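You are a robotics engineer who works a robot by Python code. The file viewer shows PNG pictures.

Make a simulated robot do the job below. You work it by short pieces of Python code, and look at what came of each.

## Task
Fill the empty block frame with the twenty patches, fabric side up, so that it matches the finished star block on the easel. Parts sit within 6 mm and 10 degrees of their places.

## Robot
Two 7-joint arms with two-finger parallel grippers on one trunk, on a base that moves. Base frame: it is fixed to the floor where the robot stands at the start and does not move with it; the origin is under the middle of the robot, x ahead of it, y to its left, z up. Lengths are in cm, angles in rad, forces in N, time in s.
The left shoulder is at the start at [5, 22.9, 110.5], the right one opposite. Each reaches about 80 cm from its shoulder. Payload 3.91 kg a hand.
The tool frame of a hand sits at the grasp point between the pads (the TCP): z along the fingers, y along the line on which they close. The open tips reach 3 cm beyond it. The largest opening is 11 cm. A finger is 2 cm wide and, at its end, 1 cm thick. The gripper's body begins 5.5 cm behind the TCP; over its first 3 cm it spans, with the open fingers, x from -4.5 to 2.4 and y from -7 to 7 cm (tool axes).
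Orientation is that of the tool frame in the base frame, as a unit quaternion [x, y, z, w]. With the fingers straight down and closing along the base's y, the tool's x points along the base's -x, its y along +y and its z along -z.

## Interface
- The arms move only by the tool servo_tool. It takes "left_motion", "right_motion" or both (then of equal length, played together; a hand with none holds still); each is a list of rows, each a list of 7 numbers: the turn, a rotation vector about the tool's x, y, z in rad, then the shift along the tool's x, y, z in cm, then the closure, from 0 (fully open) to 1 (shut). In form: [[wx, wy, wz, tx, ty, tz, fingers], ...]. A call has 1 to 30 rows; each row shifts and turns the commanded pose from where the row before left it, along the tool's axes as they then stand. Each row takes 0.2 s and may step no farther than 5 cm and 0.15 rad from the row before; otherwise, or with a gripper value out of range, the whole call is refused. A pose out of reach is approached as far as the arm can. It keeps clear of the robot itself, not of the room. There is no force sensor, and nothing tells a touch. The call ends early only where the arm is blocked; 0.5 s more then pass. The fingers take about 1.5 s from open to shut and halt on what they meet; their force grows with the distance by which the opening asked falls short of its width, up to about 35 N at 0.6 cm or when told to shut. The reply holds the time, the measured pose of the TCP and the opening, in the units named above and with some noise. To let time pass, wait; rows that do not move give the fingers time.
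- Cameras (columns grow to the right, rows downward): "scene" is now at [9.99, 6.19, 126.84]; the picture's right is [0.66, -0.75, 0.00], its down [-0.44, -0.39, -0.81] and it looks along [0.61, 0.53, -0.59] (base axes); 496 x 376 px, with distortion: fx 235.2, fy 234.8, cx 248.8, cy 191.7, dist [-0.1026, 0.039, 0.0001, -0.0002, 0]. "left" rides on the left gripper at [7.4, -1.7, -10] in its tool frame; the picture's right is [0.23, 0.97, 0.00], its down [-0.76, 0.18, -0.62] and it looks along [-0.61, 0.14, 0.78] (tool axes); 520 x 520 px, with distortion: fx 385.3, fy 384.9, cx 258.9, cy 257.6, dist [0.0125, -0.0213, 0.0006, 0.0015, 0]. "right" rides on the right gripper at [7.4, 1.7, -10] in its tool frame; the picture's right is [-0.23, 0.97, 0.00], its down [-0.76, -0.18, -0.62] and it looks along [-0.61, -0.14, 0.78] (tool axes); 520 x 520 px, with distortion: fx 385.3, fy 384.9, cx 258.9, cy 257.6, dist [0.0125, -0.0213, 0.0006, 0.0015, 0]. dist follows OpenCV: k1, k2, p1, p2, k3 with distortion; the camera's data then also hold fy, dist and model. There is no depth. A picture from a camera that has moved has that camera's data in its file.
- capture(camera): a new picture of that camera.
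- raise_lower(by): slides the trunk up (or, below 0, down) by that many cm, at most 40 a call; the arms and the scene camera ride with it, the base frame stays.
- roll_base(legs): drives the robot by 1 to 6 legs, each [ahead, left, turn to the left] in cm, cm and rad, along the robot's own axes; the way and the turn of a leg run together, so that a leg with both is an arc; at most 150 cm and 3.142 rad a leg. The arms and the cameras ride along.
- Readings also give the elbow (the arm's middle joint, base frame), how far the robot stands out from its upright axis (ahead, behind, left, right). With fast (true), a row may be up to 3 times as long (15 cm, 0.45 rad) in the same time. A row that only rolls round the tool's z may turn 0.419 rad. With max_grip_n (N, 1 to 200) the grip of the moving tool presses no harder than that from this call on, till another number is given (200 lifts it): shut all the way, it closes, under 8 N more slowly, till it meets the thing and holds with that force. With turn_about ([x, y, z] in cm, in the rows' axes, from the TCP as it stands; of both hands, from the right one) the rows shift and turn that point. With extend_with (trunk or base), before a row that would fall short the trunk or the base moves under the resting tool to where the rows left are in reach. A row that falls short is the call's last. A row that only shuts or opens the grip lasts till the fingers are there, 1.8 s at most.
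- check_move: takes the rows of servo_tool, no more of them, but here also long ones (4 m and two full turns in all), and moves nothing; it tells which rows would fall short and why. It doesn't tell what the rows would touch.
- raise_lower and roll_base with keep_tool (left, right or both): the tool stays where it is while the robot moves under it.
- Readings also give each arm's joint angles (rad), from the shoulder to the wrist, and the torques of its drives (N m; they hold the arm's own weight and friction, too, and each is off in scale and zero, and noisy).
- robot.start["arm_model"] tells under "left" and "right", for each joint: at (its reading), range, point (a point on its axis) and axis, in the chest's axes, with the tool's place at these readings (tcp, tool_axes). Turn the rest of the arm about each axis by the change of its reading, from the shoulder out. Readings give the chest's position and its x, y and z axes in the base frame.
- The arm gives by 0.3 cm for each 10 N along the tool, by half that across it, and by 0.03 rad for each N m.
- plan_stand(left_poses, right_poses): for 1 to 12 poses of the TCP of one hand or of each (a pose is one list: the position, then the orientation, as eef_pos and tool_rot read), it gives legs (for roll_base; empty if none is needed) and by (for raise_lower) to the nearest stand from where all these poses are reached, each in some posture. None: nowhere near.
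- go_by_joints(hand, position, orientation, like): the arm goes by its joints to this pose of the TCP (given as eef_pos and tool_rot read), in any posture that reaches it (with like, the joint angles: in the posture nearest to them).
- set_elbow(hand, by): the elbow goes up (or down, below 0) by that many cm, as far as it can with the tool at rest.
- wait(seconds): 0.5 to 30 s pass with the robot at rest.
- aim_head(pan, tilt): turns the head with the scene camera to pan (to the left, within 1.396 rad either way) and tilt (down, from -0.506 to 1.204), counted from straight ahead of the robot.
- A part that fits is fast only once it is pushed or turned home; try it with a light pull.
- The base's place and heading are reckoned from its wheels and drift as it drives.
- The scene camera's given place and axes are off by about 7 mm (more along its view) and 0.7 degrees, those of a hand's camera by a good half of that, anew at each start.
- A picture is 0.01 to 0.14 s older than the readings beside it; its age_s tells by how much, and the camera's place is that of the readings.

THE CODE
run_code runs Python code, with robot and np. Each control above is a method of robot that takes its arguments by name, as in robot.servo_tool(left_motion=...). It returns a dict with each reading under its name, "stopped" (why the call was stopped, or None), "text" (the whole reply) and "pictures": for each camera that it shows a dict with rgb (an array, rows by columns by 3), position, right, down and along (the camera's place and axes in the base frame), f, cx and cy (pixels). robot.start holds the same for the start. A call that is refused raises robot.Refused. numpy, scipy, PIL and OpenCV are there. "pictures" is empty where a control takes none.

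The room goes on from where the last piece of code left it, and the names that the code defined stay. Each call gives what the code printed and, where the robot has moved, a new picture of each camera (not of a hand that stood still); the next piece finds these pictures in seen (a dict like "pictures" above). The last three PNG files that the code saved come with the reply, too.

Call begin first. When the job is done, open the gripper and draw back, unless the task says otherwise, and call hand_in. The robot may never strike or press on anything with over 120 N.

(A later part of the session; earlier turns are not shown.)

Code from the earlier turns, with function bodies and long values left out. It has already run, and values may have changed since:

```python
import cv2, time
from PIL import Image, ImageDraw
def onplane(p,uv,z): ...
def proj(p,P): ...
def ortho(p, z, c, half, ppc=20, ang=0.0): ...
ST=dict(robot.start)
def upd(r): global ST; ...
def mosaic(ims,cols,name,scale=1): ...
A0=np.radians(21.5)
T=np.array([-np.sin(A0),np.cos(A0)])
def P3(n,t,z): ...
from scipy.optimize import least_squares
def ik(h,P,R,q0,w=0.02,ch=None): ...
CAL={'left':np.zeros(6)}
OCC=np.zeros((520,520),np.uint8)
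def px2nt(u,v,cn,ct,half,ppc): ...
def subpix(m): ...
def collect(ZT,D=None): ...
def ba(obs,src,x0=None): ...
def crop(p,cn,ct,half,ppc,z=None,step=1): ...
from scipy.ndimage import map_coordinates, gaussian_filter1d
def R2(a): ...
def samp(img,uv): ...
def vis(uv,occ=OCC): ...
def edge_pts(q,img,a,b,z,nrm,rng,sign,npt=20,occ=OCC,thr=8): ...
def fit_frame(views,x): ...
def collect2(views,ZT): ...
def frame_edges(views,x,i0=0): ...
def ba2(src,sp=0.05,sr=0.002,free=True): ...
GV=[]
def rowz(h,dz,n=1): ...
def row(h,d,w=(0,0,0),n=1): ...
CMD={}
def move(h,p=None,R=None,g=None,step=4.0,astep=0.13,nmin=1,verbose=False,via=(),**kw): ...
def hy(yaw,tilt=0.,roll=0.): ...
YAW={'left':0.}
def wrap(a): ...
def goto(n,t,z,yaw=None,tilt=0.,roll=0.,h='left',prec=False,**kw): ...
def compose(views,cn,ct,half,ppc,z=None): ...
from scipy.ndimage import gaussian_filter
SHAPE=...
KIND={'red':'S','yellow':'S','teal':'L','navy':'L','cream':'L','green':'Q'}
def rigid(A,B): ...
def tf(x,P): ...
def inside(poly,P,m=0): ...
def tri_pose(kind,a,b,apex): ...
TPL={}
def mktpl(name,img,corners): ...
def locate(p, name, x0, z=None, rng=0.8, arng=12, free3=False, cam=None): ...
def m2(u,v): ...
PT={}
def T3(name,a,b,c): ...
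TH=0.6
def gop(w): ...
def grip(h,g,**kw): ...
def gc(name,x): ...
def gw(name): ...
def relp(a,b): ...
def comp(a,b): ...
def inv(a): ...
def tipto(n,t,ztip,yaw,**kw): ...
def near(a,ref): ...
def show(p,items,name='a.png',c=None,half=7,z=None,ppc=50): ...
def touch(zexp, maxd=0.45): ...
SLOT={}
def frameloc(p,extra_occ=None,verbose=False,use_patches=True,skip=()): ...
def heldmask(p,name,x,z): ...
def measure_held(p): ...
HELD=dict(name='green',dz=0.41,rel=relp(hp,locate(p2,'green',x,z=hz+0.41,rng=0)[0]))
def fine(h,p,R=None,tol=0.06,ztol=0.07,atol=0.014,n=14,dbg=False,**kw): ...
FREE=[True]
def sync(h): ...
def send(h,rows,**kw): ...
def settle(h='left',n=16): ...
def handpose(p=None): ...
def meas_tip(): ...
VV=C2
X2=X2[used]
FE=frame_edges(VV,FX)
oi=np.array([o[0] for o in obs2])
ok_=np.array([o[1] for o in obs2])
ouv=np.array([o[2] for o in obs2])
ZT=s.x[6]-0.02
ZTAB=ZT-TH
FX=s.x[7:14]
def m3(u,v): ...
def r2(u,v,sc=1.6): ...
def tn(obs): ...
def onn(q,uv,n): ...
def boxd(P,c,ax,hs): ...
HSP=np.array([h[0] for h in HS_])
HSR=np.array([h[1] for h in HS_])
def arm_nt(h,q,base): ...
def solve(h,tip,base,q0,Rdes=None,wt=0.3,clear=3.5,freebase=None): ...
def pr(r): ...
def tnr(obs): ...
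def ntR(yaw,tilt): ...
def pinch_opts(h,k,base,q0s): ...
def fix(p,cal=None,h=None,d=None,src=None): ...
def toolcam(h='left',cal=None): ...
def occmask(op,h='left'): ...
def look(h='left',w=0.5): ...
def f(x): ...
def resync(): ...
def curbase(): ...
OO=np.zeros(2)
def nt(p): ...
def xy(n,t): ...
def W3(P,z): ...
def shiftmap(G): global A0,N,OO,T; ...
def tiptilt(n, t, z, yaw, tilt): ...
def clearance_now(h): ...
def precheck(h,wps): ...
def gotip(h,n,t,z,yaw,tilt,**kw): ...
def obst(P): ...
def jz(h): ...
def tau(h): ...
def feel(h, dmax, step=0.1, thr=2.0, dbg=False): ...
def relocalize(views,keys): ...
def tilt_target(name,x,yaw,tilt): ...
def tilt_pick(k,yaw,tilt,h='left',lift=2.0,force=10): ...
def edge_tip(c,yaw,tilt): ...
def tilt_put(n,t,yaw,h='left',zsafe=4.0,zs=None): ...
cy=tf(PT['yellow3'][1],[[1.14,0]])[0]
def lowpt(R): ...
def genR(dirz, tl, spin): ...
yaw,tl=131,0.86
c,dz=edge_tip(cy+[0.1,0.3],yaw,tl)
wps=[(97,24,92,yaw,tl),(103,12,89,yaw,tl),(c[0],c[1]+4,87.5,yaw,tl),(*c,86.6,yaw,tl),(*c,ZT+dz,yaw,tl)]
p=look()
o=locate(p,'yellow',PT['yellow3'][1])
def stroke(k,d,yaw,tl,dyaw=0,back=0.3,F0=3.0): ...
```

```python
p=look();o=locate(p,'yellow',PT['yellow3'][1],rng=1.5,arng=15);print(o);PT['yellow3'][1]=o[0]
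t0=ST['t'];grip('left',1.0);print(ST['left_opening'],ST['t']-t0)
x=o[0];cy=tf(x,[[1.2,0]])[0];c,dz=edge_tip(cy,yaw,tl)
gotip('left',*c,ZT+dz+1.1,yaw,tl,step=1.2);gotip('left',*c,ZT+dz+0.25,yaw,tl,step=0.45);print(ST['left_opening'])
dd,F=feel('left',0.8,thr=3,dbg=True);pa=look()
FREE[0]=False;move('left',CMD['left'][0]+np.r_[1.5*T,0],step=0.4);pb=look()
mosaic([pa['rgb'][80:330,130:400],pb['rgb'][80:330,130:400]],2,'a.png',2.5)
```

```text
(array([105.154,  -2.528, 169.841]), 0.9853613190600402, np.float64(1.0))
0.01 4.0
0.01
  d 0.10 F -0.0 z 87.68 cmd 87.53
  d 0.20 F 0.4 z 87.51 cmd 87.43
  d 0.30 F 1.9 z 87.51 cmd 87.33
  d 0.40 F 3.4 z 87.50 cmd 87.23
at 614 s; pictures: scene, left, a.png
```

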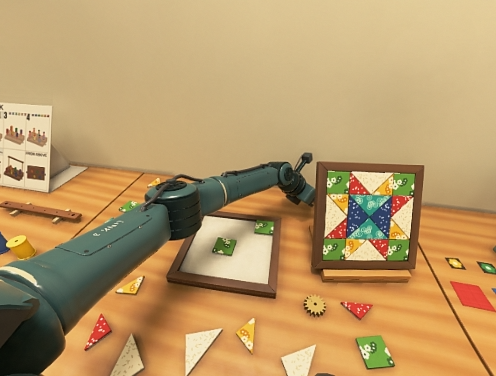

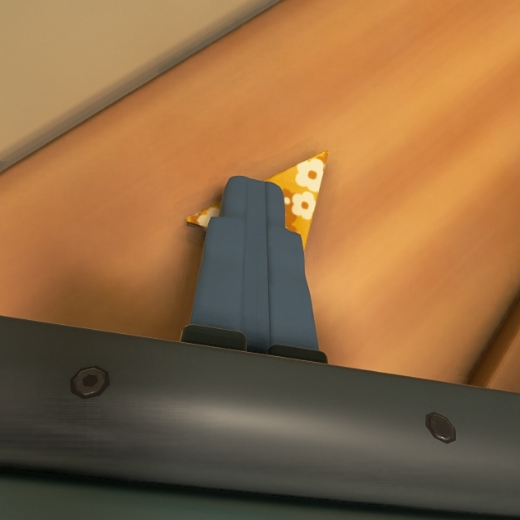

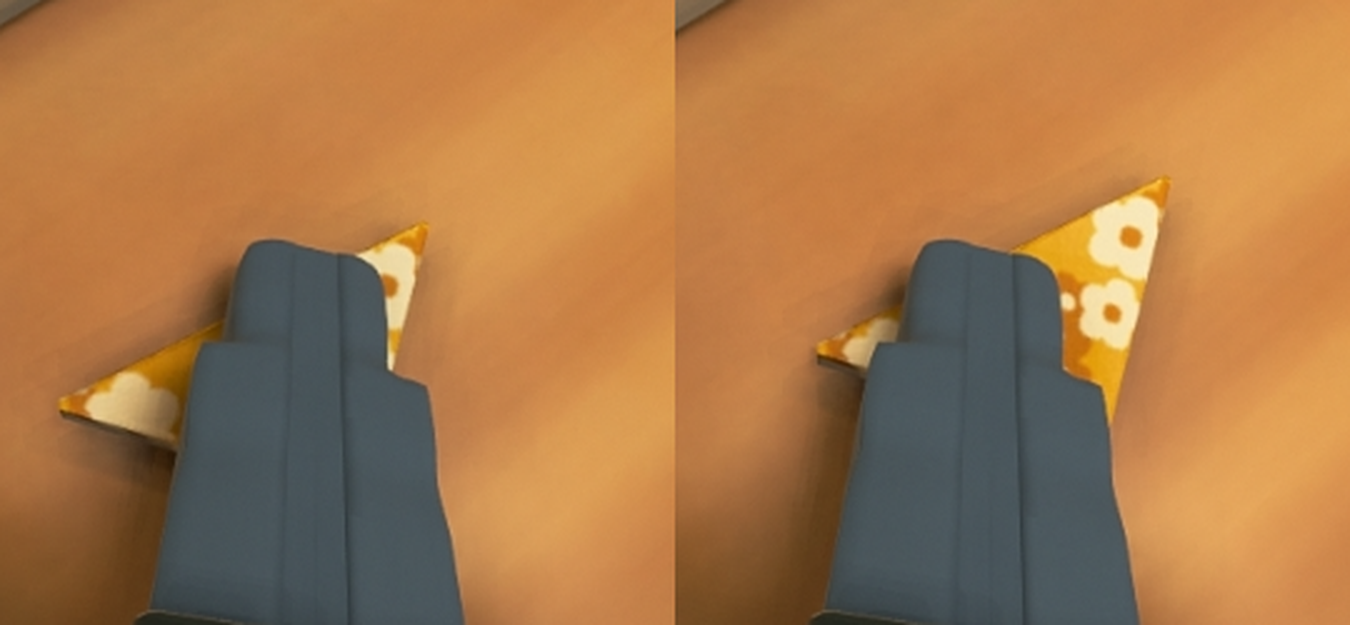

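```python
gotip('left',c[0],c[1]+2,ZT+dz+1.6,yaw,tl,step=1.);FREE[0]=True
grip('left',gop(6.3),max_grip_n=200);p=look();o=locate(p,'yellow',PT['yellow3'][1],rng=1.,arng=9);print(o);x=o[0]
V=tf(x,SHAPE['S']);print(V)
yaw=x[2]-45+1.;tl=0.84
def tilt_off(yaw,tilt):
    R=ntR(yaw,tilt);g=np.array([[a,0,b] for a in np.linspace(-1,1,41) for b in np.linspace(-2,0,41)])@R.T
    low=g[:,2].min();m=g[:,2]<low+0.5;return -g[m,:2].mean(0),-low
A_=V[0] if V[0][1]>V[2][1] else V[2];mid=(A_+V[1])/2+0.1*np.array([np.cos(np.radians(yaw+180)),np.sin(np.radians(yaw+180))])
o_,dz=tilt_off(yaw,tl);c=mid+o_;print(mid,yaw)
e,w=precheck('left',[(*c,ZTAB+dz+2,yaw,tl),(*c,ZTAB+dz,yaw,tl)]);assert e<0.1 and w[:6].min()>1.8
gotip('left',*c,ZTAB+dz+1.5,yaw,tl,step=1.);p=look();o=locate(p,'yellow',x,rng=0.5,arng=3);print(o)
c=c+(gc('yellow',o[0])-gc('yellow',x));x=o[0]
gotip('left',*c,ZTAB+dz+0.8,yaw,tl,step=0.8);gotip('left',*c,ZTAB+dz+0.3,yaw,tl,step=0.4)
d,F=feel('left',0.8);zc=ZTAB+0.3-d+F/25;print('contact %.2f F %.1f'%(zc,F));assert F>2 and abs(zc-ZTAB)<0.35
gotip('left',*c,zc+dz+0.05,yaw,tl);pa=look()
grip('left',1.0,max_grip_n=8);pb=look();print(ST['left_opening'],locate(pb,'yellow',x,rng=0.5,arng=9))
mosaic([pa['rgb'][80:330,130:400],pb['rgb'][80:330,130:400]],2,'a.png',2.5)
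```

```text
(array([105.009,  -2.522, 169.926]), 0.987315071677093, np.float64(1.0))
[[105.607   0.845]
 [101.642  -1.924]
 [104.411  -5.889]]
[103.683  -0.62 ] 125.92561684098573
   (np.float64(104.09476303308264), np.float64(-1.188614618496511), np.float64(86.80782345752128), np.float64(125.92561684098573), 0.84) [ 1.34  0.09 -1.39  0.51  1.78 -0.69  2.52] e 0.00 [ 4.9  4.8  4.7  4.5  5.4  5.5 47.2]
   (np.float64(104.09476303308264), np.float64(-1.188614618496511), np.float64(84.80782345752128), np.float64(125.92561684098573), 0.84) [ 1.3   0.05 -1.37  0.42  1.8  -0.68  2.43] e 0.00 [ 4.9  3.1  4.7  4.5  4.2  3.5 47.2]
(array([105.044,  -2.514, 169.626]), 0.989962646395147, np.float64(1.0))
contact 83.87 F 2.7
4.66 (array([105.153,  -2.485, 171.171]), 0.9872770793119668, np.float64(0.9939271255060729))
at 626 s; pictures: scene, left, a.png
```

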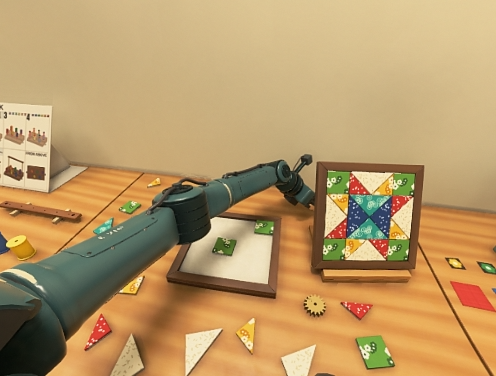

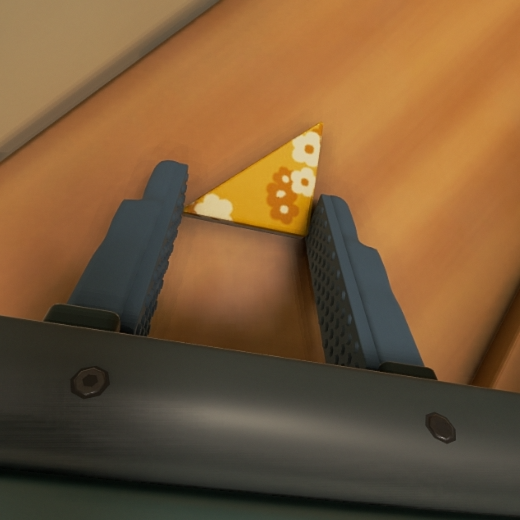

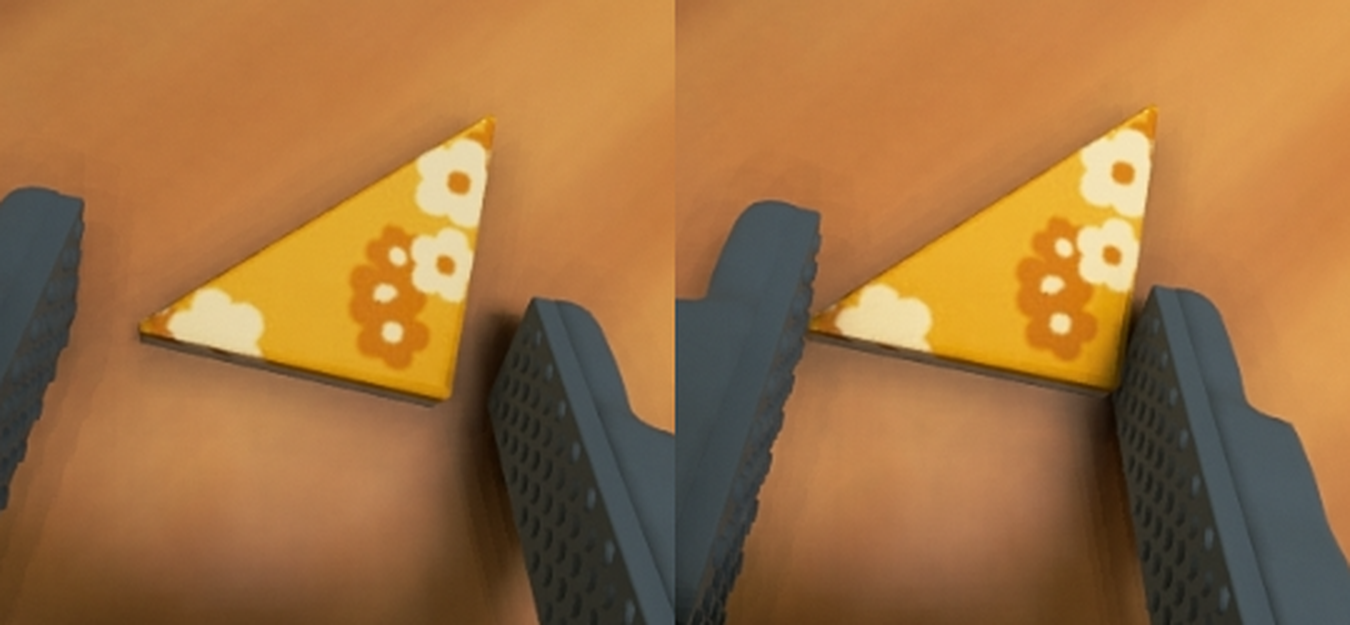

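```python
x=np.array([105.153,-2.485,171.17]);HELD.clear();HELD.update(k='yellow3',name='yellow',tilt=tl,dzt=dz,rel=relp(np.r_[c,yaw],x))
for n_,t_,h_ in [(c[0],c[1]+0.5,0.45),(103.5,6,0.6),(102,16,1.0),(100,24,1.5)]:
    r=gotip('left',n_,t_,zc+dz+h_,yaw,tl,step=1.2);p=look()
    o=locate(p,'yellow',comp(np.array([n_,t_,yaw]),HELD['rel']),z=ZT+h_-0.05,rng=0.4,arng=6,free3=True);print(ST['left_opening'],o,clearance_now('left'))
    if o[1]<0.9 or np.abs(o[0][4:]).max()>0.1: break
```

```text
4.66 (array([105.162,  -2.023, 170.831,  -0.099,   0.031,   0.028]), 0.9867727858590342, np.float64(0.9966261808367072)) [ 6.4  3.6  5.1  4.5  4.   3.7 47.9]
4.66 (array([104.531,   4.644, 170.847,  -0.1  ,   0.031,   0.029]), 0.9857265950363271, np.float64(0.9966261808367072)) [10.6  8.7 10.1  5.1  1.9  3.9 54.6]
4.66 (array([103.031,  14.646, 170.86 ,  -0.093,   0.032,   0.028]), 0.9837208468939149, np.float64(0.9966261808367072)) [16.9 17.4 19.3  6.5  2.3  4.5 64.6]
4.66 (array([101.033,  22.648, 170.862,  -0.092,   0.032,   0.027]), 0.9836215062985223, np.float64(0.9966261808367072)) [23.5 24.8 27.   8.4  2.6  4.7 72.5]
at 635 s; pictures: scene, left
```

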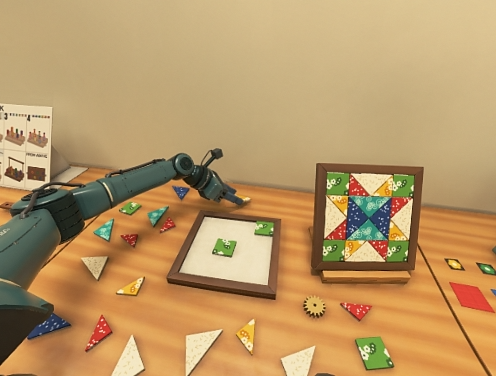

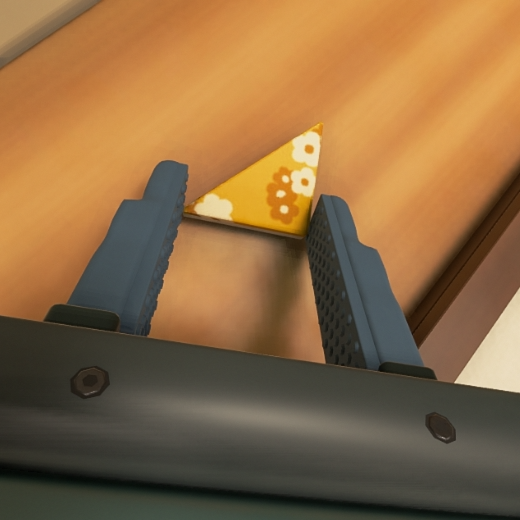

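```python
e,w=precheck('left',[(100,24,89,yaw,tl),(75,41,89,yaw,tl),(75,41,ZTAB+dz,yaw,tl)]);assert e<0.1
HELD['dzt']=dz-0.15
p=tilt_put(75,41,yaw,zsafe=4.3)
gotip('left',80,42,94,110,0.3)
for k,yw,t_ in [('navy2',45,-0.4),('yellow4',171,0.8)]:
    c,dz=tilt_target(PT[k][0],PT[k][1],yw,t_);print(k)
    for q7 in(-2,2): pr(solve('left',np.r_[c,ZTAB+dz],curbase(),np.array([1.35,0.7,-1.5,0.7,1.4,-0.75,q7]),Rdes=ntR(yw,t_),wt=0,clear=3))
```

```text
(100, 24, 89, np.float64(125.92561684098573), 0.84) [ 1.22  0.83 -1.27  1.15  1.87 -0.81  2.4 ] e 0.00 [22.9 25.1 27.1  8.6  3.1  5.2 72.6]
   (75, 41, 89, np.float64(125.92561684098573), 0.84) [ 1.05  1.8  -1.46  1.95  2.41 -0.61  1.91] e 0.00 [22.9 25.1 27.1  8.6  3.1  5.2 72.6]
   (75, 41, np.float64(84.80782345752128), np.float64(125.92561684098573), 0.84) [ 1.03  1.74 -1.57  1.89  2.49 -0.53  1.76] e 0.00 [22.9 25.1 27.1  8.6  3.1  3.5 72.6]
put (array([ 76.101,  38.798, 166.101]), 0.6149161404600283, np.float64(1.0))
navy2
q [ 1.46  0.57 -1.71  0.59  1.34 -1.17  1.05] base [ 29.96   7.91  -0.15 113.2 ] err 0.00 tilt 23 dir 45 cost 0.0 clear [29.  30.5 32.8  3.3  5.6  7.5 78.1] camside [-0.65 -0.65 -0.39]
q [ 1.45  0.58 -1.67  0.59  1.3  -1.18  1.04] base [ 29.96   7.91  -0.15 113.2 ] err 0.00 tilt 23 dir 45 cost 0.0 clear [29.  30.5 32.8  3.3  5.6  7.5 78.1] camside [-0.65 -0.65 -0.39]
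yellow4
q [ 1.51  0.97 -2.09  0.9   1.57 -0.24 -2.88] base [ 29.96   7.91  -0.15 113.2 ] err 0.05 tilt 51 dir 6 cost 21.5 clear [45.4 46.7 49.7  8.8 14.7  2.4 82.2] camside [ 0.63 -0.08  0.77]
q [ 1.16  0.91 -1.18  0.6   1.79 -0.67  2.56] base [ 29.96   7.91  -0.15 113.2 ] err 0.00 tilt 46 dir -9 cost 0.0 clear [47.3 48.8 51.8  7.  16.9  3.8 82.2] camside [ 0.69 -0.11  0.72]
at 645 s; pictures: scene, left
```

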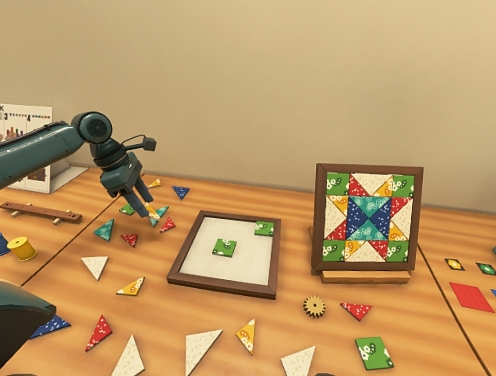

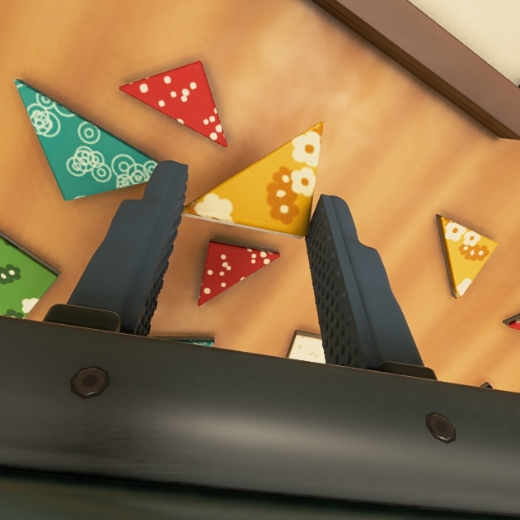

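```python
def tilt_put(n,t,yaw,h='left',zsafe=4.0,zs=None):
    zs=ZTAB if zs is None else zs
    tilt,dz=HELD['tilt'],HELD['dzt'];P,R=CMD[h];c0=nt(P+R.apply([0,0,3]))
    assert gotip(h,*c0,max(ZTAB+dz+zsafe,(P+R.apply([0,0,3]))[2]),YAW[h],tilt,step=1.5)['ok']
    assert gotip(h,n,t,ZTAB+dz+zsafe,yaw,tilt,step=2.5,astep=0.1)['ok']
    gotip(h,n,t,zs+dz+0.9,yaw,tilt,step=1.2);FREE[0]=False;gotip(h,n,t,zs+dz+0.08,yaw,tilt,step=0.4)
    grip(h,gop(ST[h+'_opening']+1.1),max_grip_n=200);FREE[0]=True
    gotip(h,n,t,zs+dz+3,yaw,tilt,step=1.5);p=look(h)
    o=locate(p,HELD['name'],comp(np.array([n,t,yaw]),HELD['rel']),rng=0.8,z=zs+TH);print('put',o);PT[HELD['k']][1]=o[0];return p
print(ST['left_opening'])
p=tilt_put(75,41,yaw,zsafe=4.3)
```

```text
4.66
put (array([ 75.986,  39.695, 170.947]), 0.9866970118328884, np.float64(1.0))
at 652 s; pictures: scene, left
```

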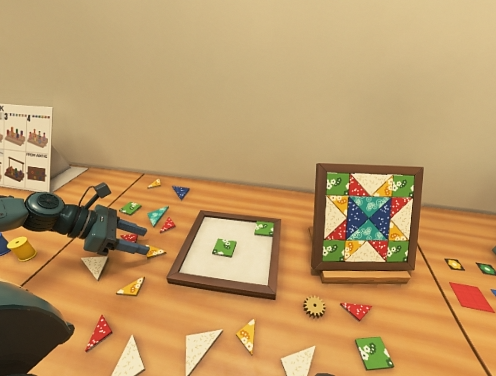

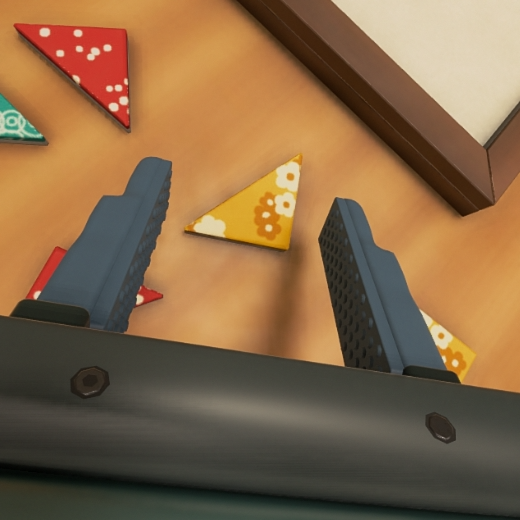

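```python
gotip('left',75,44,93,110,0)
TV={}
grip('left',gop(9))
for k,yaws in [('yellow3',(100,-10,-130)),('red4',(-160,-40,80)),('teal2',(100,-10,-120)),('green2',(-130,-40,50,140)),('cream4',(90,-30,-150)),('navy1',(-170,-70,60))]:
    name,x=PT[k];TV[name]=[]
    for yw in yaws:
        c=tf(x,TPL[name]['P'].mean(0)[None])[0]
        r=tipto(*c,ZTAB+3,yw,step=3)
        if not r['ok']: continue
        p=look();o=locate(p,name,x,rng=0.6,arng=3);p['x']=o[0];TV[name].append(p);print(k,yw,o[0],round(o[1],3),round(o[2],2),ST['left_joint angles'][6])
    PT[k][1]=np.mean([p['x'] for p in TV[name]],0)
```

```text
yellow3 100 [ 75.826  39.836 170.92 ] 0.993 1.0 2.447
yellow3 -10 [ 75.937  39.804 170.862] 0.991 1.0 0.527
yellow3 -130 [ 75.936  39.778 170.954] 0.996 1.0 -1.566
red4 -160 [ 76.273  48.486 -24.377] 0.973 1.0 -2.374
red4 -40 [ 76.205  48.541 -24.144] 0.976 1.0 -0.276
red4 80 [ 76.231  48.485 -24.359] 0.98 1.0 1.819
teal2 100 [  79.31    55.815 -239.994] 0.915 1.0 1.873
teal2 -10 [  79.281   55.847 -239.855] 0.848 1.0 -0.049
teal2 -120 [  79.327   55.843 -240.048] 0.907 1.0 -1.967
green2 -130 [  89.336   56.321 -100.053] 0.988 1.0 -2.367
green2 -40 [ 89.325  56.26  -99.899] 0.979 1.0 -0.822
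green2 50 [  89.282   56.271 -100.028] 0.98 1.0 0.731
green2 140 [ 89.289  56.25  -99.883] 0.979 1.0 2.265
cream4 90 [ 66.158  52.268 -27.619] 0.792 1.0 1.939
cream4 -30 [ 66.834  52.3   -27.805] 0.392 1.0 -0.159
cream4 -150 [ 66.251  52.16  -27.507] 0.739 1.0 -2.243
navy1 -170 [ 55.21   50.78  168.791] 0.937 1.0 -2.681
navy1 -70 [ 55.2    50.764 169.049] 0.964 1.0 -0.977
navy1 60 [ 55.214  50.75  168.905] 0.961 1.0 1.227
at 718 s; pictures: scene, left
```

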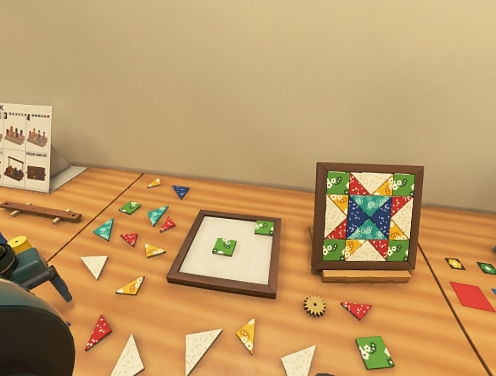

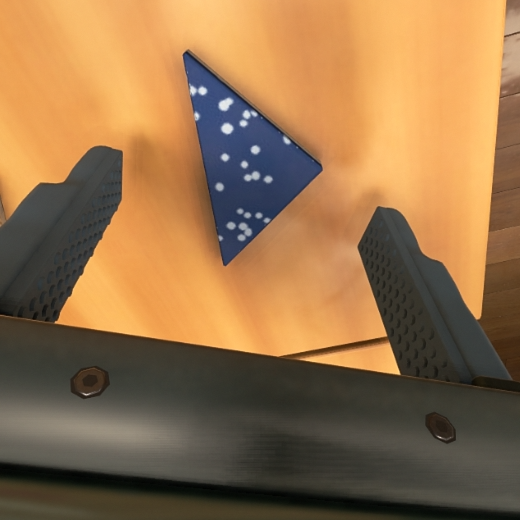

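```python
def chL(f): return np.log(f[...,2]+0.5*f[...,1]+20)
def chS(f): return (f.min(-1)+5)/(f.max(-1)+5)
def basis(Pc,deg=3):
    u,v=(Pc/3).T;return np.stack([u**i*v**j for i in range(deg+1) for j in range(deg+1-i)],1)
def set_tpl(name,f,x=np.zeros(3)):
    k=KIND[name];g=np.arange(-5,5.001,0.08);P=np.array(np.meshgrid(g,g)).reshape(2,-1).T;P=P[inside(SHAPE[k],P,0.16)]
    w=tf(x,P);uv=np.c_[(6-w[:,1])*60,(6-w[:,0])*60]
    TPL[name]=dict(P=P,v=samp(gaussian_filter(chL(f),1.2),uv),vc=samp(gaussian_filter(chL(f),5),uv),s=samp(gaussian_filter(chS(f),4.5),uv),img=f,x=x)
def locate(p,name,x0,z=None,rng=0.8,arng=12,free3=False,cam=None):
    z=ZT if z is None else z;q=fix(p) if cam is None else cam;occ=p.get('occ',OCC);t=TPL[name];x0=np.array(x0,float)[:3]
    f=q['rgb'].astype(float);g=chL(f)
    c=tf(x0,t['P'].mean(0)[None])[0];sc=385/np.linalg.norm(W3(c,z)[0]-q['position']);starts=[x0]
    P=t['P'];Pc=P-P.mean(0)
    if rng>0:
        ppc=12.5;half=rng+6.0
        qq=dict(q);qq['rgb']=np.dstack([gaussian_filter(chS(f),sc*0.06),1.-occ]).astype(np.float32)
        o=ortho(qq,z,xy(*c),half,ppc,A0);H=o.shape[0];V=(o[...,1]>0.98).astype(np.float32);I=(o[...,0]-t['s'].mean()).astype(np.float32)*V;best=(-9,)
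        for a in np.arange(-arng,arng+.1,3):
            w=Pc@R2(np.radians(x0[2]+a)).T;S_=150
            iu=np.round(75-w[:,1]*ppc).astype(int);iv=np.round(75-w[:,0]*ppc).astype(int)
            M=np.zeros((S_,S_),np.float32);Tm=M.copy();M[iv,iu]=1;Tm[iv,iu]=t['s']-t['s'].mean()
            cc=lambda A,B:cv2.matchTemplate(A,B,cv2.TM_CCORR)
            n=cc(V,M)+1e-3;sI=cc(I,M);sT=cc(V,Tm);sII=cc(I*I,M)-sI*sI/n;sTT=cc(V,Tm*Tm)-sT*sT/n;sIT=cc(I,Tm)-sI*sT/n
            ncc=sIT/np.sqrt(np.maximum(sII*sTT,1e-6));ncc[n<0.25*M.sum()]=-1;ncc=ncc*np.minimum(1,np.maximum(n,0)/M.sum()/0.5)**0.3
            j,i=np.unravel_index(np.argmax(ncc),ncc.shape)
            if ncc[j,i]>best[0]: best=(ncc[j,i],a,c+np.array([H/2-(j+75),H/2-(i+75)])/ppc)
        th=x0[2]+best[1];starts=[np.r_[best[2]-R2(np.radians(th))@P.mean(0),th],x0]
    def pix(x): return proj(q,W3(tf(x,P),z+(x[3]+Pc@x[4:6] if len(x)>3 else 0)))
    ims_={'vc':gaussian_filter(g,sc*0.08),'v':gaussian_filter(g,sc*0.02)};bst=(x0,0.,0.)
    for x in starts:
        stages=[('vc',0),('v',0)]+([('v',1)] if free3 else [])
        for key,fr in stages:
            if fr: x=np.r_[x,0,0,0]
            im=ims_[key];ok=vis(pix(x),occ)
            if ok.sum()<150: s_=None;break
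            B0=basis(Pc[ok]);Q,_=np.linalg.qr(np.c_[B0,t[key][ok]]);Q0=Q[:,:-1]
            def res(x):
                v=samp(im,pix(x)[ok]);v0=v-Q0@(Q0.T@v);return (v-Q@(Q.T@v))/np.linalg.norm(v0)
            xs=np.array([1,1,15,1,.3,.3])[:len(x)];xb=x.copy()
            s_=least_squares(lambda d:res(xb+(d-1)*xs),np.ones(len(x)),diff_step=0.004,max_nfev=20);x=xb+(s_.x-1)*xs
        if s_ is None: continue
        r=(x,round(float(np.sqrt(max(0,1-2*s_.cost))),3),round(float(ok.mean()),2))
        if r[1]>bst[1]: bst=r
        if bst[1]>0.85: break
    return bst
def local_img(p,x,z=None):
    z=ZT if z is None else z;u,v=np.meshgrid(np.arange(720),np.arange(720));P=np.c_[(6-v/60).ravel(),(6-u/60).ravel()]
    zz=z+(x[3]+(P-x[6:8])@x[4:6] if len(x)>3 else 0)
    uv=proj(fix(p),W3(tf(x,P),zz)).astype(np.float32)
    return cv2.remap(p['rgb'],uv[:,0].reshape(720,720),uv[:,1].reshape(720,720),cv2.INTER_CUBIC).astype(float)
TV['cream'][1]['x']=TV['cream'][0]['x']*0.5+TV['cream'][2]['x']*0.5
ims=[]
for name,V in TV.items():
    set_tpl(name,local_img(V[0],V[0]['x']))
    for it in range(2):
        L=[]
        for p in V:
            o=locate(p,name,p['x'],rng=0.4,arng=3);p['x']=o[0];o6=locate(p,name,o[0],rng=0,free3=True);p['x6']=np.r_[o6[0],TPL[name]['P'].mean(0)];p['sc']=(o[1],o6[1])
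            L.append(local_img(p,p['x6']))
        set_tpl(name,np.mean(L,0))
    print(name,[(p['sc'],p['x6'][3:6].round(3).tolist()) for p in V])
    im=Image.fromarray(np.median(L,0).astype(np.uint8));d=ImageDraw.Draw(im)
    for a,b in SHAPE[KIND[name]]: d.ellipse([(6-b)*60-2,(6-a)*60-2,(6-b)*60+2,(6-a)*60+2],fill=(0,0,255))
    ims.append(im.crop((40,20,680,540)))
mosaic(ims,3,'a.png')
```

```text
yellow [((0.997, 0.997), [0.012, 0.001, 0.003]), ((0.996, 0.998), [-0.092, -0.008, -0.011]), ((0.997, 0.998), [-0.05, 0.012, 0.003])]
red [((0.999, 0.999), [0.0, 0.0, 0.0]), ((0.999, 0.999), [-0.0, -0.001, -0.008]), ((0.999, 0.999), [-0.015, -0.002, 0.003])]
teal [((0.995, 0.995), [-0.001, 0.001, -0.001]), ((0.991, 0.992), [-0.04, -0.004, -0.005]), ((0.994, 0.995), [-0.005, 0.002, -0.002])]
green [((0.999, 0.999), [-0.005, 0.002, 0.001]), ((0.997, 0.998), [0.047, 0.004, 0.002]), ((0.997, 0.998), [0.043, -0.004, -0.0]), ((0.995, 0.998), [0.073, -0.008, -0.003])]
cream [((0.978, 0.978), [-0.002, -0.002, -0.0]), ((0.987, 0.988), [-0.008, 0.001, 0.008]), ((0.98, 0.98), [-0.002, -0.0, -0.001])]
navy [((0.995, 0.995), [0.002, -0.002, -0.001]), ((0.994, 0.997), [0.066, 0.002, -0.0]), ((0.987, 0.998), [0.096, -0.003, -0.005])]
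at 718 s; pictures: a.png
```

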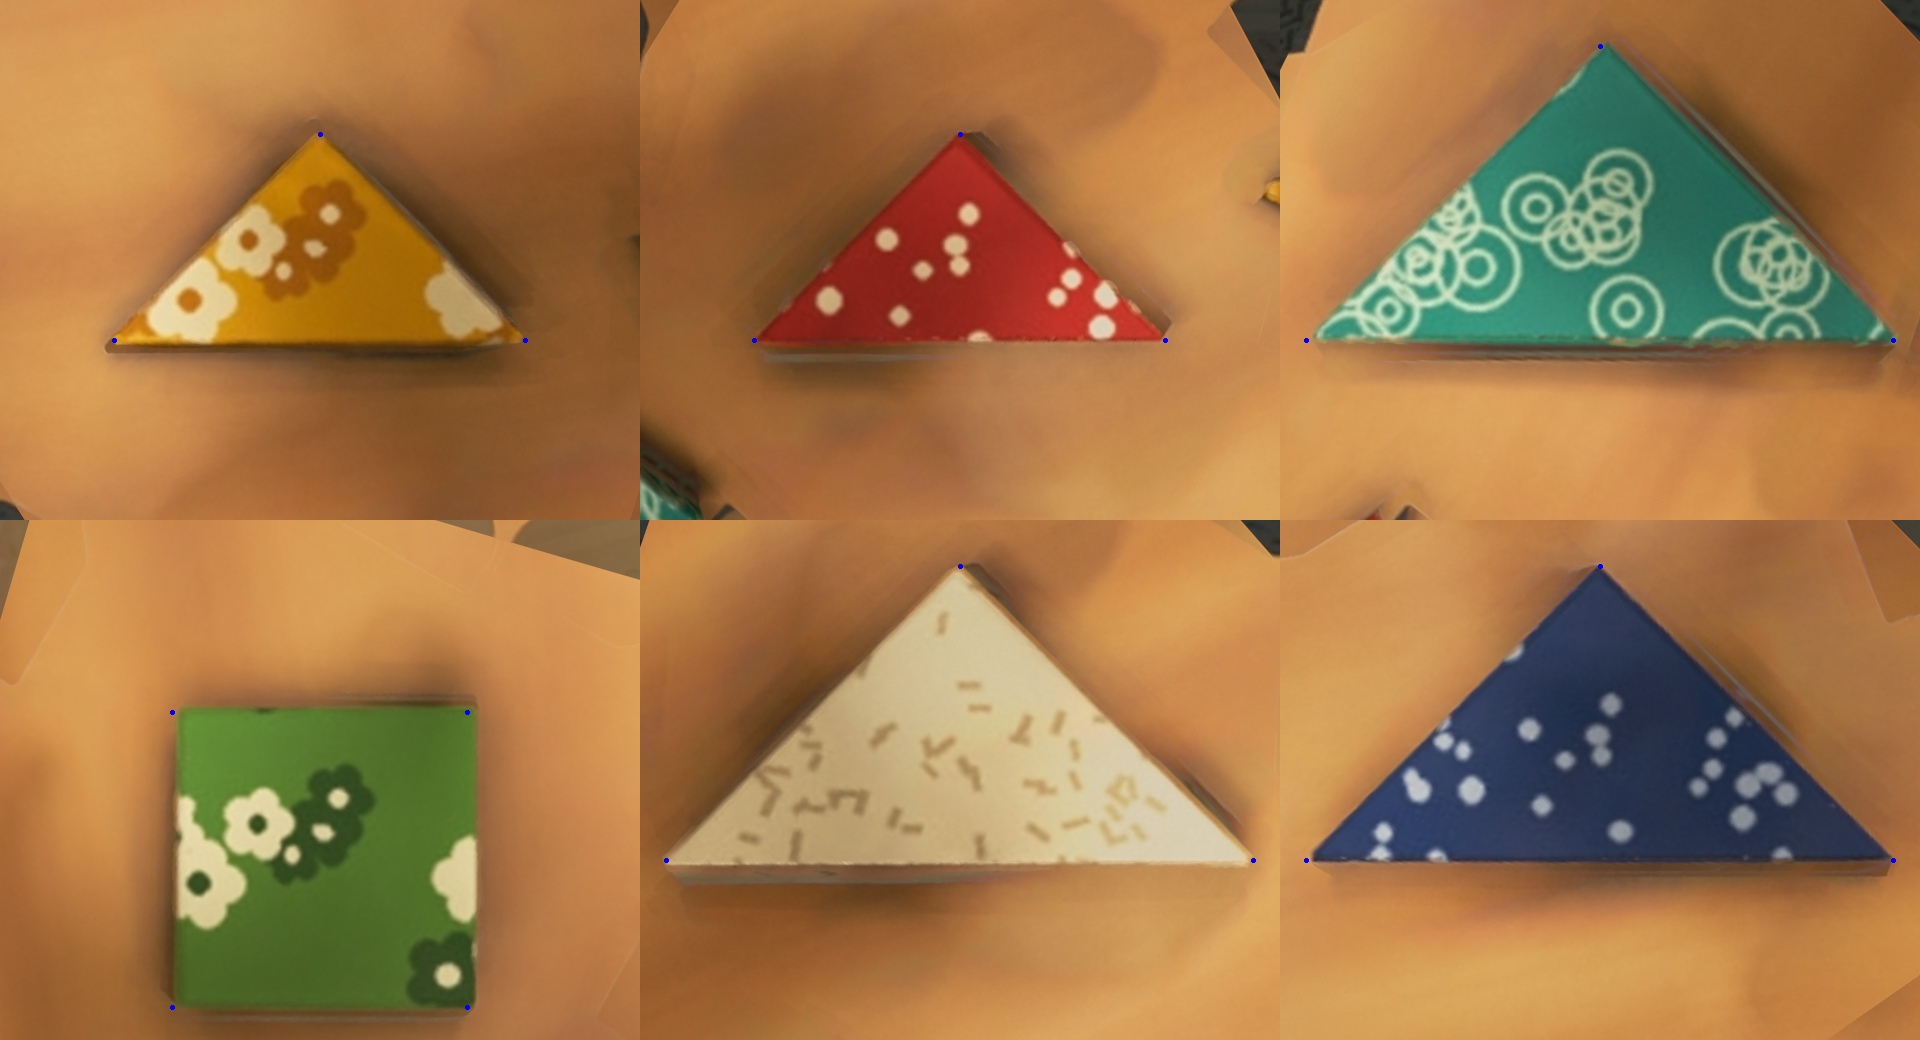

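```python
_sv=(OO.copy(),A0);OO=np.zeros(2);A0=np.radians(21.5);N=np.array([np.cos(A0),np.sin(A0)]);T=np.array([-np.sin(A0),np.cos(A0)])
def ba3(sp=0.04,sr=0.0015,fsig=0.03):
    nv=len(VV);nx=X2.size
    def f(x):
        cal=x[:6];zt=x[6];fx=x[7:14];fs=x[-1];pts=x[14:14+nx].reshape(-1,2);D=x[14+nx:-1].reshape(-1,6)
        qs=[fix(p,cal,d=D[i]) for i,p in enumerate(VV)];r=[]
        for q in qs: q['f']*=1+fs;q['fy']*=1+fs
        for i in range(nv):
            if (oi==i).any(): r.append((proj(qs[i],W3(pts[ok_[oi==i]],zt))-ouv[oi==i]).ravel()/0.25)
        for i,k,e,iw,iz in FE: r.append(((nt(onplane(qs[i],e,fx[iz]))-fx[:2])@(R2(fx[2]+k*np.pi/2)@[1,0])-fx[iw])/0.04)
        r+=[cal[:3]/0.4,cal[3:]/0.008,(D/np.r_[[sp]*3,[sr]*3]).ravel(),[fs/fsig]]
        return np.concatenate(r)
    return least_squares(f,np.r_[CAL['left'],ZT,FX,X2.ravel(),np.zeros(nv*6),0],loss='soft_l1',f_scale=2,x_scale='jac',max_nfev=12)
for fsig in(0.03,1e-4):
    s3=ba3(fsig=fsig);print(s3.x[:14].round(4),s3.x[-1].round(4),s3.cost,np.sqrt(np.diag(np.linalg.inv(s3.jac.T@s3.jac)))[[2,6,10,-1]])
OO,A0=_sv;N=np.array([np.cos(A0),np.sin(A0)]);T=np.array([-np.sin(A0),np.cos(A0)])
# finger travel as a ruler
for p in GV:
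    im=p['rgb'].astype(float).mean(2);o=p['op']/2;res=[]
    for sg in(-1,1):
        ys=np.arange(0.5,2.0,0.01);uv=proj(toolcam(),np.c_[np.full(len(ys),0.9),sg*(o+ys),np.full(len(ys),2.0)])
        g=gaussian_filter1d(samp(im,uv),3,order=1);res.append(ys[np.argmax(g)].round(2))
    print(p['op'],res)
```

```text
[-0.158  0.266  0.482 -0.003  0.    -0.011 84.865 80.06  20.609  0.052 10.059 85.482 86.19  12.014] 0.0028 181.37415969374726 [0.076 0.074 0.014 0.002]
[-0.169  0.28   0.5   -0.003 -0.    -0.011 84.867 80.061 20.593  0.051 10.072 85.486 86.204 12.025] 0.0 183.00482357053775 [0.075 0.074 0.014 0.   ]
10.99 [np.float64(1.3), np.float64(1.39)]
7.16 [np.float64(1.26), np.float64(1.57)]
5.01 [np.float64(1.2), np.float64(1.23)]
3.29 [np.float64(1.2), np.float64(1.2)]
0.0 [np.float64(1.09), np.float64(1.03)]
at 718 s; pictures: none, as the robot has not moved
```

```python
CAL['left']=s3.x[:6].copy();ZT=84.86;TH=0.78;ZTAB=ZT-TH;ZF=85.43;ZP=ZF+TH;ZR=86.2;FX=s3.x[7:14];FI=FX[3];FO=FX[6];FR=np.array([FX[0],FX[1],np.degrees(FX[2])])
def rebuild():
  for name,V in TV.items():
    # restart the template at the true scale from the view whose height is most typical
    dzs=np.array([p['x6'][3] for p in V]);L=[]
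    for p in V: p['x']=locate(p,name,p['x'],rng=0.4,arng=3)[0]
    set_tpl(name,np.mean([local_img(p,p['x']) for p in V],0))
    for it in range(2):
        for p in V:
            o=locate(p,name,p['x'],rng=0);p['x']=o[0];o6=locate(p,name,o[0],rng=0,free3=True);p['x6']=np.r_[o6[0],TPL[name]['P'].mean(0)];p['sc']=(o[1],o6[1])
        m=np.mean([p['x6'][3:6] for p in V],0)
        set_tpl(name,np.mean([local_img(p,p['x6']-np.r_[0,0,0,m[0],0,0,0,0]) for p in V],0))
rebuild()
def lateral():
    A=[];b=[];nn=len(TV)
    for j,(name,V) in enumerate(TV.items()):
        for p in V:
            R=R2(np.radians(handpose(p)[0][2]));c=tf(p['x'],TPL[name]['P'].mean(0)[None])[0]
            M=np.zeros((2,2+2*nn));M[:,:2]=R;M[:,2+2*j:4+2*j]=np.eye(2);A.append(M);b.append(c)
    A=np.vstack(A);b=np.concatenate(b);s=np.linalg.lstsq(A,b,rcond=None)[0];return s[:2],np.std(A@s-b)
e,sd=lateral();print(e,sd)
CAL['left'][0]+=e[0];CAL['left'][1]-=e[1]
rebuild();print(lateral(),CAL['left'])
print(onplane(toolcam('left'),[[92.5,144],[93,197],[402,212],[381,250]],3.0))
FITS={}
for name,V in TV.items():
    sh=SHAPE[KIND[name]];rows=[]
    for p in V:
        im=local_img(p,p['x']);cam=R2(-np.radians(p['x'][2]))@(nt(fix(p)['position'])-p['x'][:2]);im=im/(im.sum(2,keepdims=True)+10)
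        for i in range(len(sh)):
            a,b=sh[i],sh[(i+1)%len(sh)];tg=(b-a)/np.linalg.norm(b-a);nr=np.array([tg[1],-tg[0]])
            if (cam-a)@nr>-0.5: continue
            for f in np.linspace(.1,.9,25):
                ss=np.arange(-.3,.3,.01);P=a+(b-a)*f+ss[:,None]*nr;uv=np.c_[(6-P[:,1])*60,(6-P[:,0])*60]
                g=np.linalg.norm([gaussian_filter1d(samp(im[...,c],uv),3,order=1) for c in range(3)],axis=0);k=np.argmax(g);P0=a+(b-a)*f
                rows.append([*nr,P0[0]*nr[1]-P0[1]*nr[0],1,ss[k]])
    rows=np.array(rows);sol=least_squares(lambda d:rows[:,:4]@d-rows[:,4],np.zeros(4),loss='soft_l1',f_scale=0.02)
    FITS[name]=sol.x;print(name,len(rows),sol.x.round(3),np.median(np.abs(sol.fun)).round(3),[p['sc'] for p in V])
```

```text
[-0.02   0.009] 0.025662966058056055
(array([0., 0.]), np.float64(0.025665896217272107)) [-0.189  0.271  0.5   -0.003 -0.    -0.011]
[[ 0.912 -5.642  3.   ]
 [-1.178 -5.671  3.   ]
 [ 0.917  5.687  3.   ]
 [-0.949  5.696  3.   ]]
yellow 75 [-0.045  0.029 -0.003 -0.031] 0.017 [(0.996, 0.997), (0.997, 0.997), (0.998, 0.998)]
red 150 [-0.015  0.042  0.003 -0.038] 0.012 [(0.999, 0.999), (0.999, 0.999), (0.999, 0.999)]
teal 150 [ 0.016 -0.067 -0.01  -0.032] 0.015 [(0.994, 0.995), (0.991, 0.991), (0.994, 0.995)]
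green 200 [ 0.036 -0.087 -0.004 -0.052] 0.02 [(0.997, 0.998), (0.997, 0.997), (0.998, 0.998), (0.997, 0.998)]
cream 150 [-0.049  0.056  0.005 -0.017] 0.007 [(0.976, 0.976), (0.985, 0.986), (0.978, 0.978)]
navy 150 [-0.015  0.007  0.003 -0.055] 0.018 [(0.991, 0.994), (0.997, 0.997), (0.996, 0.998)]
at 718 s; pictures: none, as the robot has not moved
```

```python
HL,HS,SQ=4.87,3.41,4.9
SHAPE={'L':np.array([[0,-HL],[HL,0],[0,HL]]),'S':np.array([[0,-HS],[HS,0],[0,HS]]),'Q':np.array([[-1,-1],[1,-1],[1,1],[-1,1]])*SQ/2}
for name,d in FITS.items(): set_tpl(name,TPL[name]['img'],np.r_[d[:2],np.degrees(d[2])])
for k,nm in enumerate(['far','left','near','right']):
    r_=np.array([0,0,90.*k]);e=0.05/np.sqrt(2)
    SLOT['cream_'+nm]=('cream',comp(r_,np.array([9.95,0,180])))
    SLOT['red_'+nm]=('red',comp(r_,np.array([7.5-e,2.5+e,135])));SLOT['yellow_'+nm]=('yellow',comp(r_,np.array([7.5-e,-2.5-e,-135])))
    SLOT[('teal_' if k%2==0 else 'navy_')+nm]=('teal' if k%2==0 else 'navy',comp(r_,np.array([4.95,0,180])))
def q7at(n,t,z):
    # wrist roll that yaw 0 would need here
    q=np.array(ST['left_joint angles']);q[6]=0.8;R=hy(0)
    q,e=ik('left',P3(n,t,z),R,np.array([1.5,0.8,-1.55,1.7,1.5,-1.5,0.8]),w=0.05);return q[6],e,q
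def yaw_options(k,slot):
    name,x=PT[k];c=gc(name,x);w=comp(FR,SLOT[slot][1]);c2=gc(name,w);a,ea,_=q7at(*c,88);b,eb,_=q7at(*c2,89.5);out=[]
    for j in range(0,4,1 if KIND[name]=='Q' else 2):
      for m in(-1,0,1):
        y1=wrap(x[2]+90+90*j)+360*m
        for m2 in(-1,0,1):
            y2=wrap(y1+w[2]-x[2])+360*m2;q1,q2=a+np.radians(y1),b+np.radians(y2)
            if max(abs(q1),abs(q2))>2.8: continue
            cl=[]
            for cc,yy,zz in((c,y1,ZTAB+0.3),(c2,y2,ZP)):
                R=ntR(yy,0);S=np.r_[cc,zz+3]+HSP@R.T;d=(obst(S)-HSR[:,None])[:-2,:4].min();cl+=[d,(S[:,0]-HSR).min()]
            cost=abs(y2-y1)/200+max(0,5-min(cl[0],cl[2]))+max(0,46-cl[1])*0.3+0.3*max(abs(q1),abs(q2))
            out.append((round(cost,2),round(y1,1),round(y2,1),np.round(cl,1).tolist()))
    return sorted(out),(round(ea,2),round(eb,2))
def travel(n,t,yaw,z=None,step=3.):
    z=ZR+4 if z is None else z;hp,hz=handpose()
    if hz<z-0.05: assert tipto(*hp[:2],z,None,step=1.5)['ok']
    r=tipto(n,t,z,yaw,step=step,astep=0.12);assert r['ok'];return r
def pick(k,yaw,zs=None,clear=0.38,force=8,extra=1.2):
    zs=ZTAB if zs is None else zs;name,x=PT[k];per=90 if KIND[name]=='Q' else 180
    snap=lambda x:yaw+((x[2]+90-yaw+per/2)%per-per/2)
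    grip('left',gop(gw(name)+extra),max_grip_n=200)
    travel(*gc(name,x),snap(x));assert tipto(*gc(name,x),zs+2.2,snap(x),step=1.5)['ok']
    p=look();o=locate(p,name,x,z=zs+TH,rng=0.8,arng=6);assert o[1]>0.9,o;x=o[0];PT[k][1]=x;c=gc(name,x);y=snap(x)
    tipto(*c,zs+1.0,y,step=0.7);tipto(*c,zs+0.3,y,step=0.35)
    d,F=feel('left',0.7);zc=zs+0.3-d+F/25;assert F>2 and abs(zc-zs)<0.22,(zc,F)
    tipto(*c,zc+clear,y);grip('left',1.0,max_grip_n=force);upd(robot.wait(seconds=0.5));o1=ST['left_opening']
    tipto(*c,zc+clear+1.5,y,step=0.6);p=look();hp,hz=handpose(p);dz=TH-clear
    o=locate(p,name,x,z=hz+dz,rng=0.4,arng=3);o6=locate(p,name,o[0],z=hz+dz,rng=0,free3=True)
    HELD.clear();HELD.update(k=k,name=name,dz=dz,clear=clear,rel=relp(hp,o[0]))
    print('picked',k,'contact %.2f'%zc,'open',o1,ST['left_opening'],'rel',HELD['rel'],o[1:],'dz,tilt',o6[0][3:]);assert o[1]>0.9 and abs(ST['left_opening']-gw(name))<0.35
    return p
print(yaw_options('green3','green_FL'),yaw_options('green3','green_NR'),yaw_options('green2','green_FL'),yaw_options('green4','green_NR'),yaw_options('green3','green_NL'),sep='\n')
```

```text
([(np.float64(0.7), np.float64(-89.6), np.float64(2.9), [15.7, 72.2, 18.0, 75.6]), (np.float64(1.08), np.float64(-179.6), np.float64(-87.1), [13.7, 73.8, 16.3, 80.0]), (np.float64(1.17), np.float64(0.4), np.float64(92.9), [13.4, 67.6, 14.4, 79.9]), (np.float64(2.14), np.float64(90.4), np.float64(-177.1), [8.9, 72.1, 11.9, 81.7])], (np.float64(0.0), np.float64(0.0)))
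([(np.float64(0.91), np.float64(-89.6), np.float64(2.9), [15.7, 72.2, 6.5, 61.4]), (np.float64(1.08), np.float64(-179.6), np.float64(-87.1), [13.7, 73.8, 7.6, 65.8]), (np.float64(2.14), np.float64(90.4), np.float64(-177.1), [8.9, 72.1, 7.7, 67.5])], (np.float64(0.0), np.float64(0.0)))
([(np.float64(1.06), np.float64(-100.0), np.float64(2.9), [14.2, 81.8, 18.0, 75.6]), (np.float64(1.23), np.float64(-10.0), np.float64(92.9), [15.9, 77.4, 14.4, 79.9]), (np.float64(1.99), np.float64(80.0), np.float64(-177.1), [13.9, 82.1, 11.9, 81.7])], (np.float64(0.0), np.float64(0.0)))
([(np.float64(0.22), np.float64(-74.9), np.float64(-87.1), [11.9, 53.9, 7.6, 65.8]), (np.float64(0.56), np.float64(-164.9), np.float64(-177.1), [11.0, 55.2, 7.7, 67.5]), (np.float64(0.69), np.float64(15.1), np.float64(2.9), [13.7, 50.2, 6.5, 61.4])], (np.float64(0.0), np.float64(0.0)))
([(np.float64(0.82), np.float64(-89.6), np.float64(2.9), [15.7, 72.2, 20.3, 60.6]), (np.float64(1.08), np.float64(-179.6), np.float64(-87.1), [13.7, 73.8, 22.3, 65.0]), (np.float64(1.29), np.float64(0.4), np.float64(92.9), [13.4, 67.6, 16.7, 64.9]), (np.float64(2.14), np.float64(90.4), np.float64(-177.1), [8.9, 72.1, 20.8, 66.7])], (np.float64(0.0), np.float64(0.0)))
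at 718 s; pictures: none, as the robot has not moved
```

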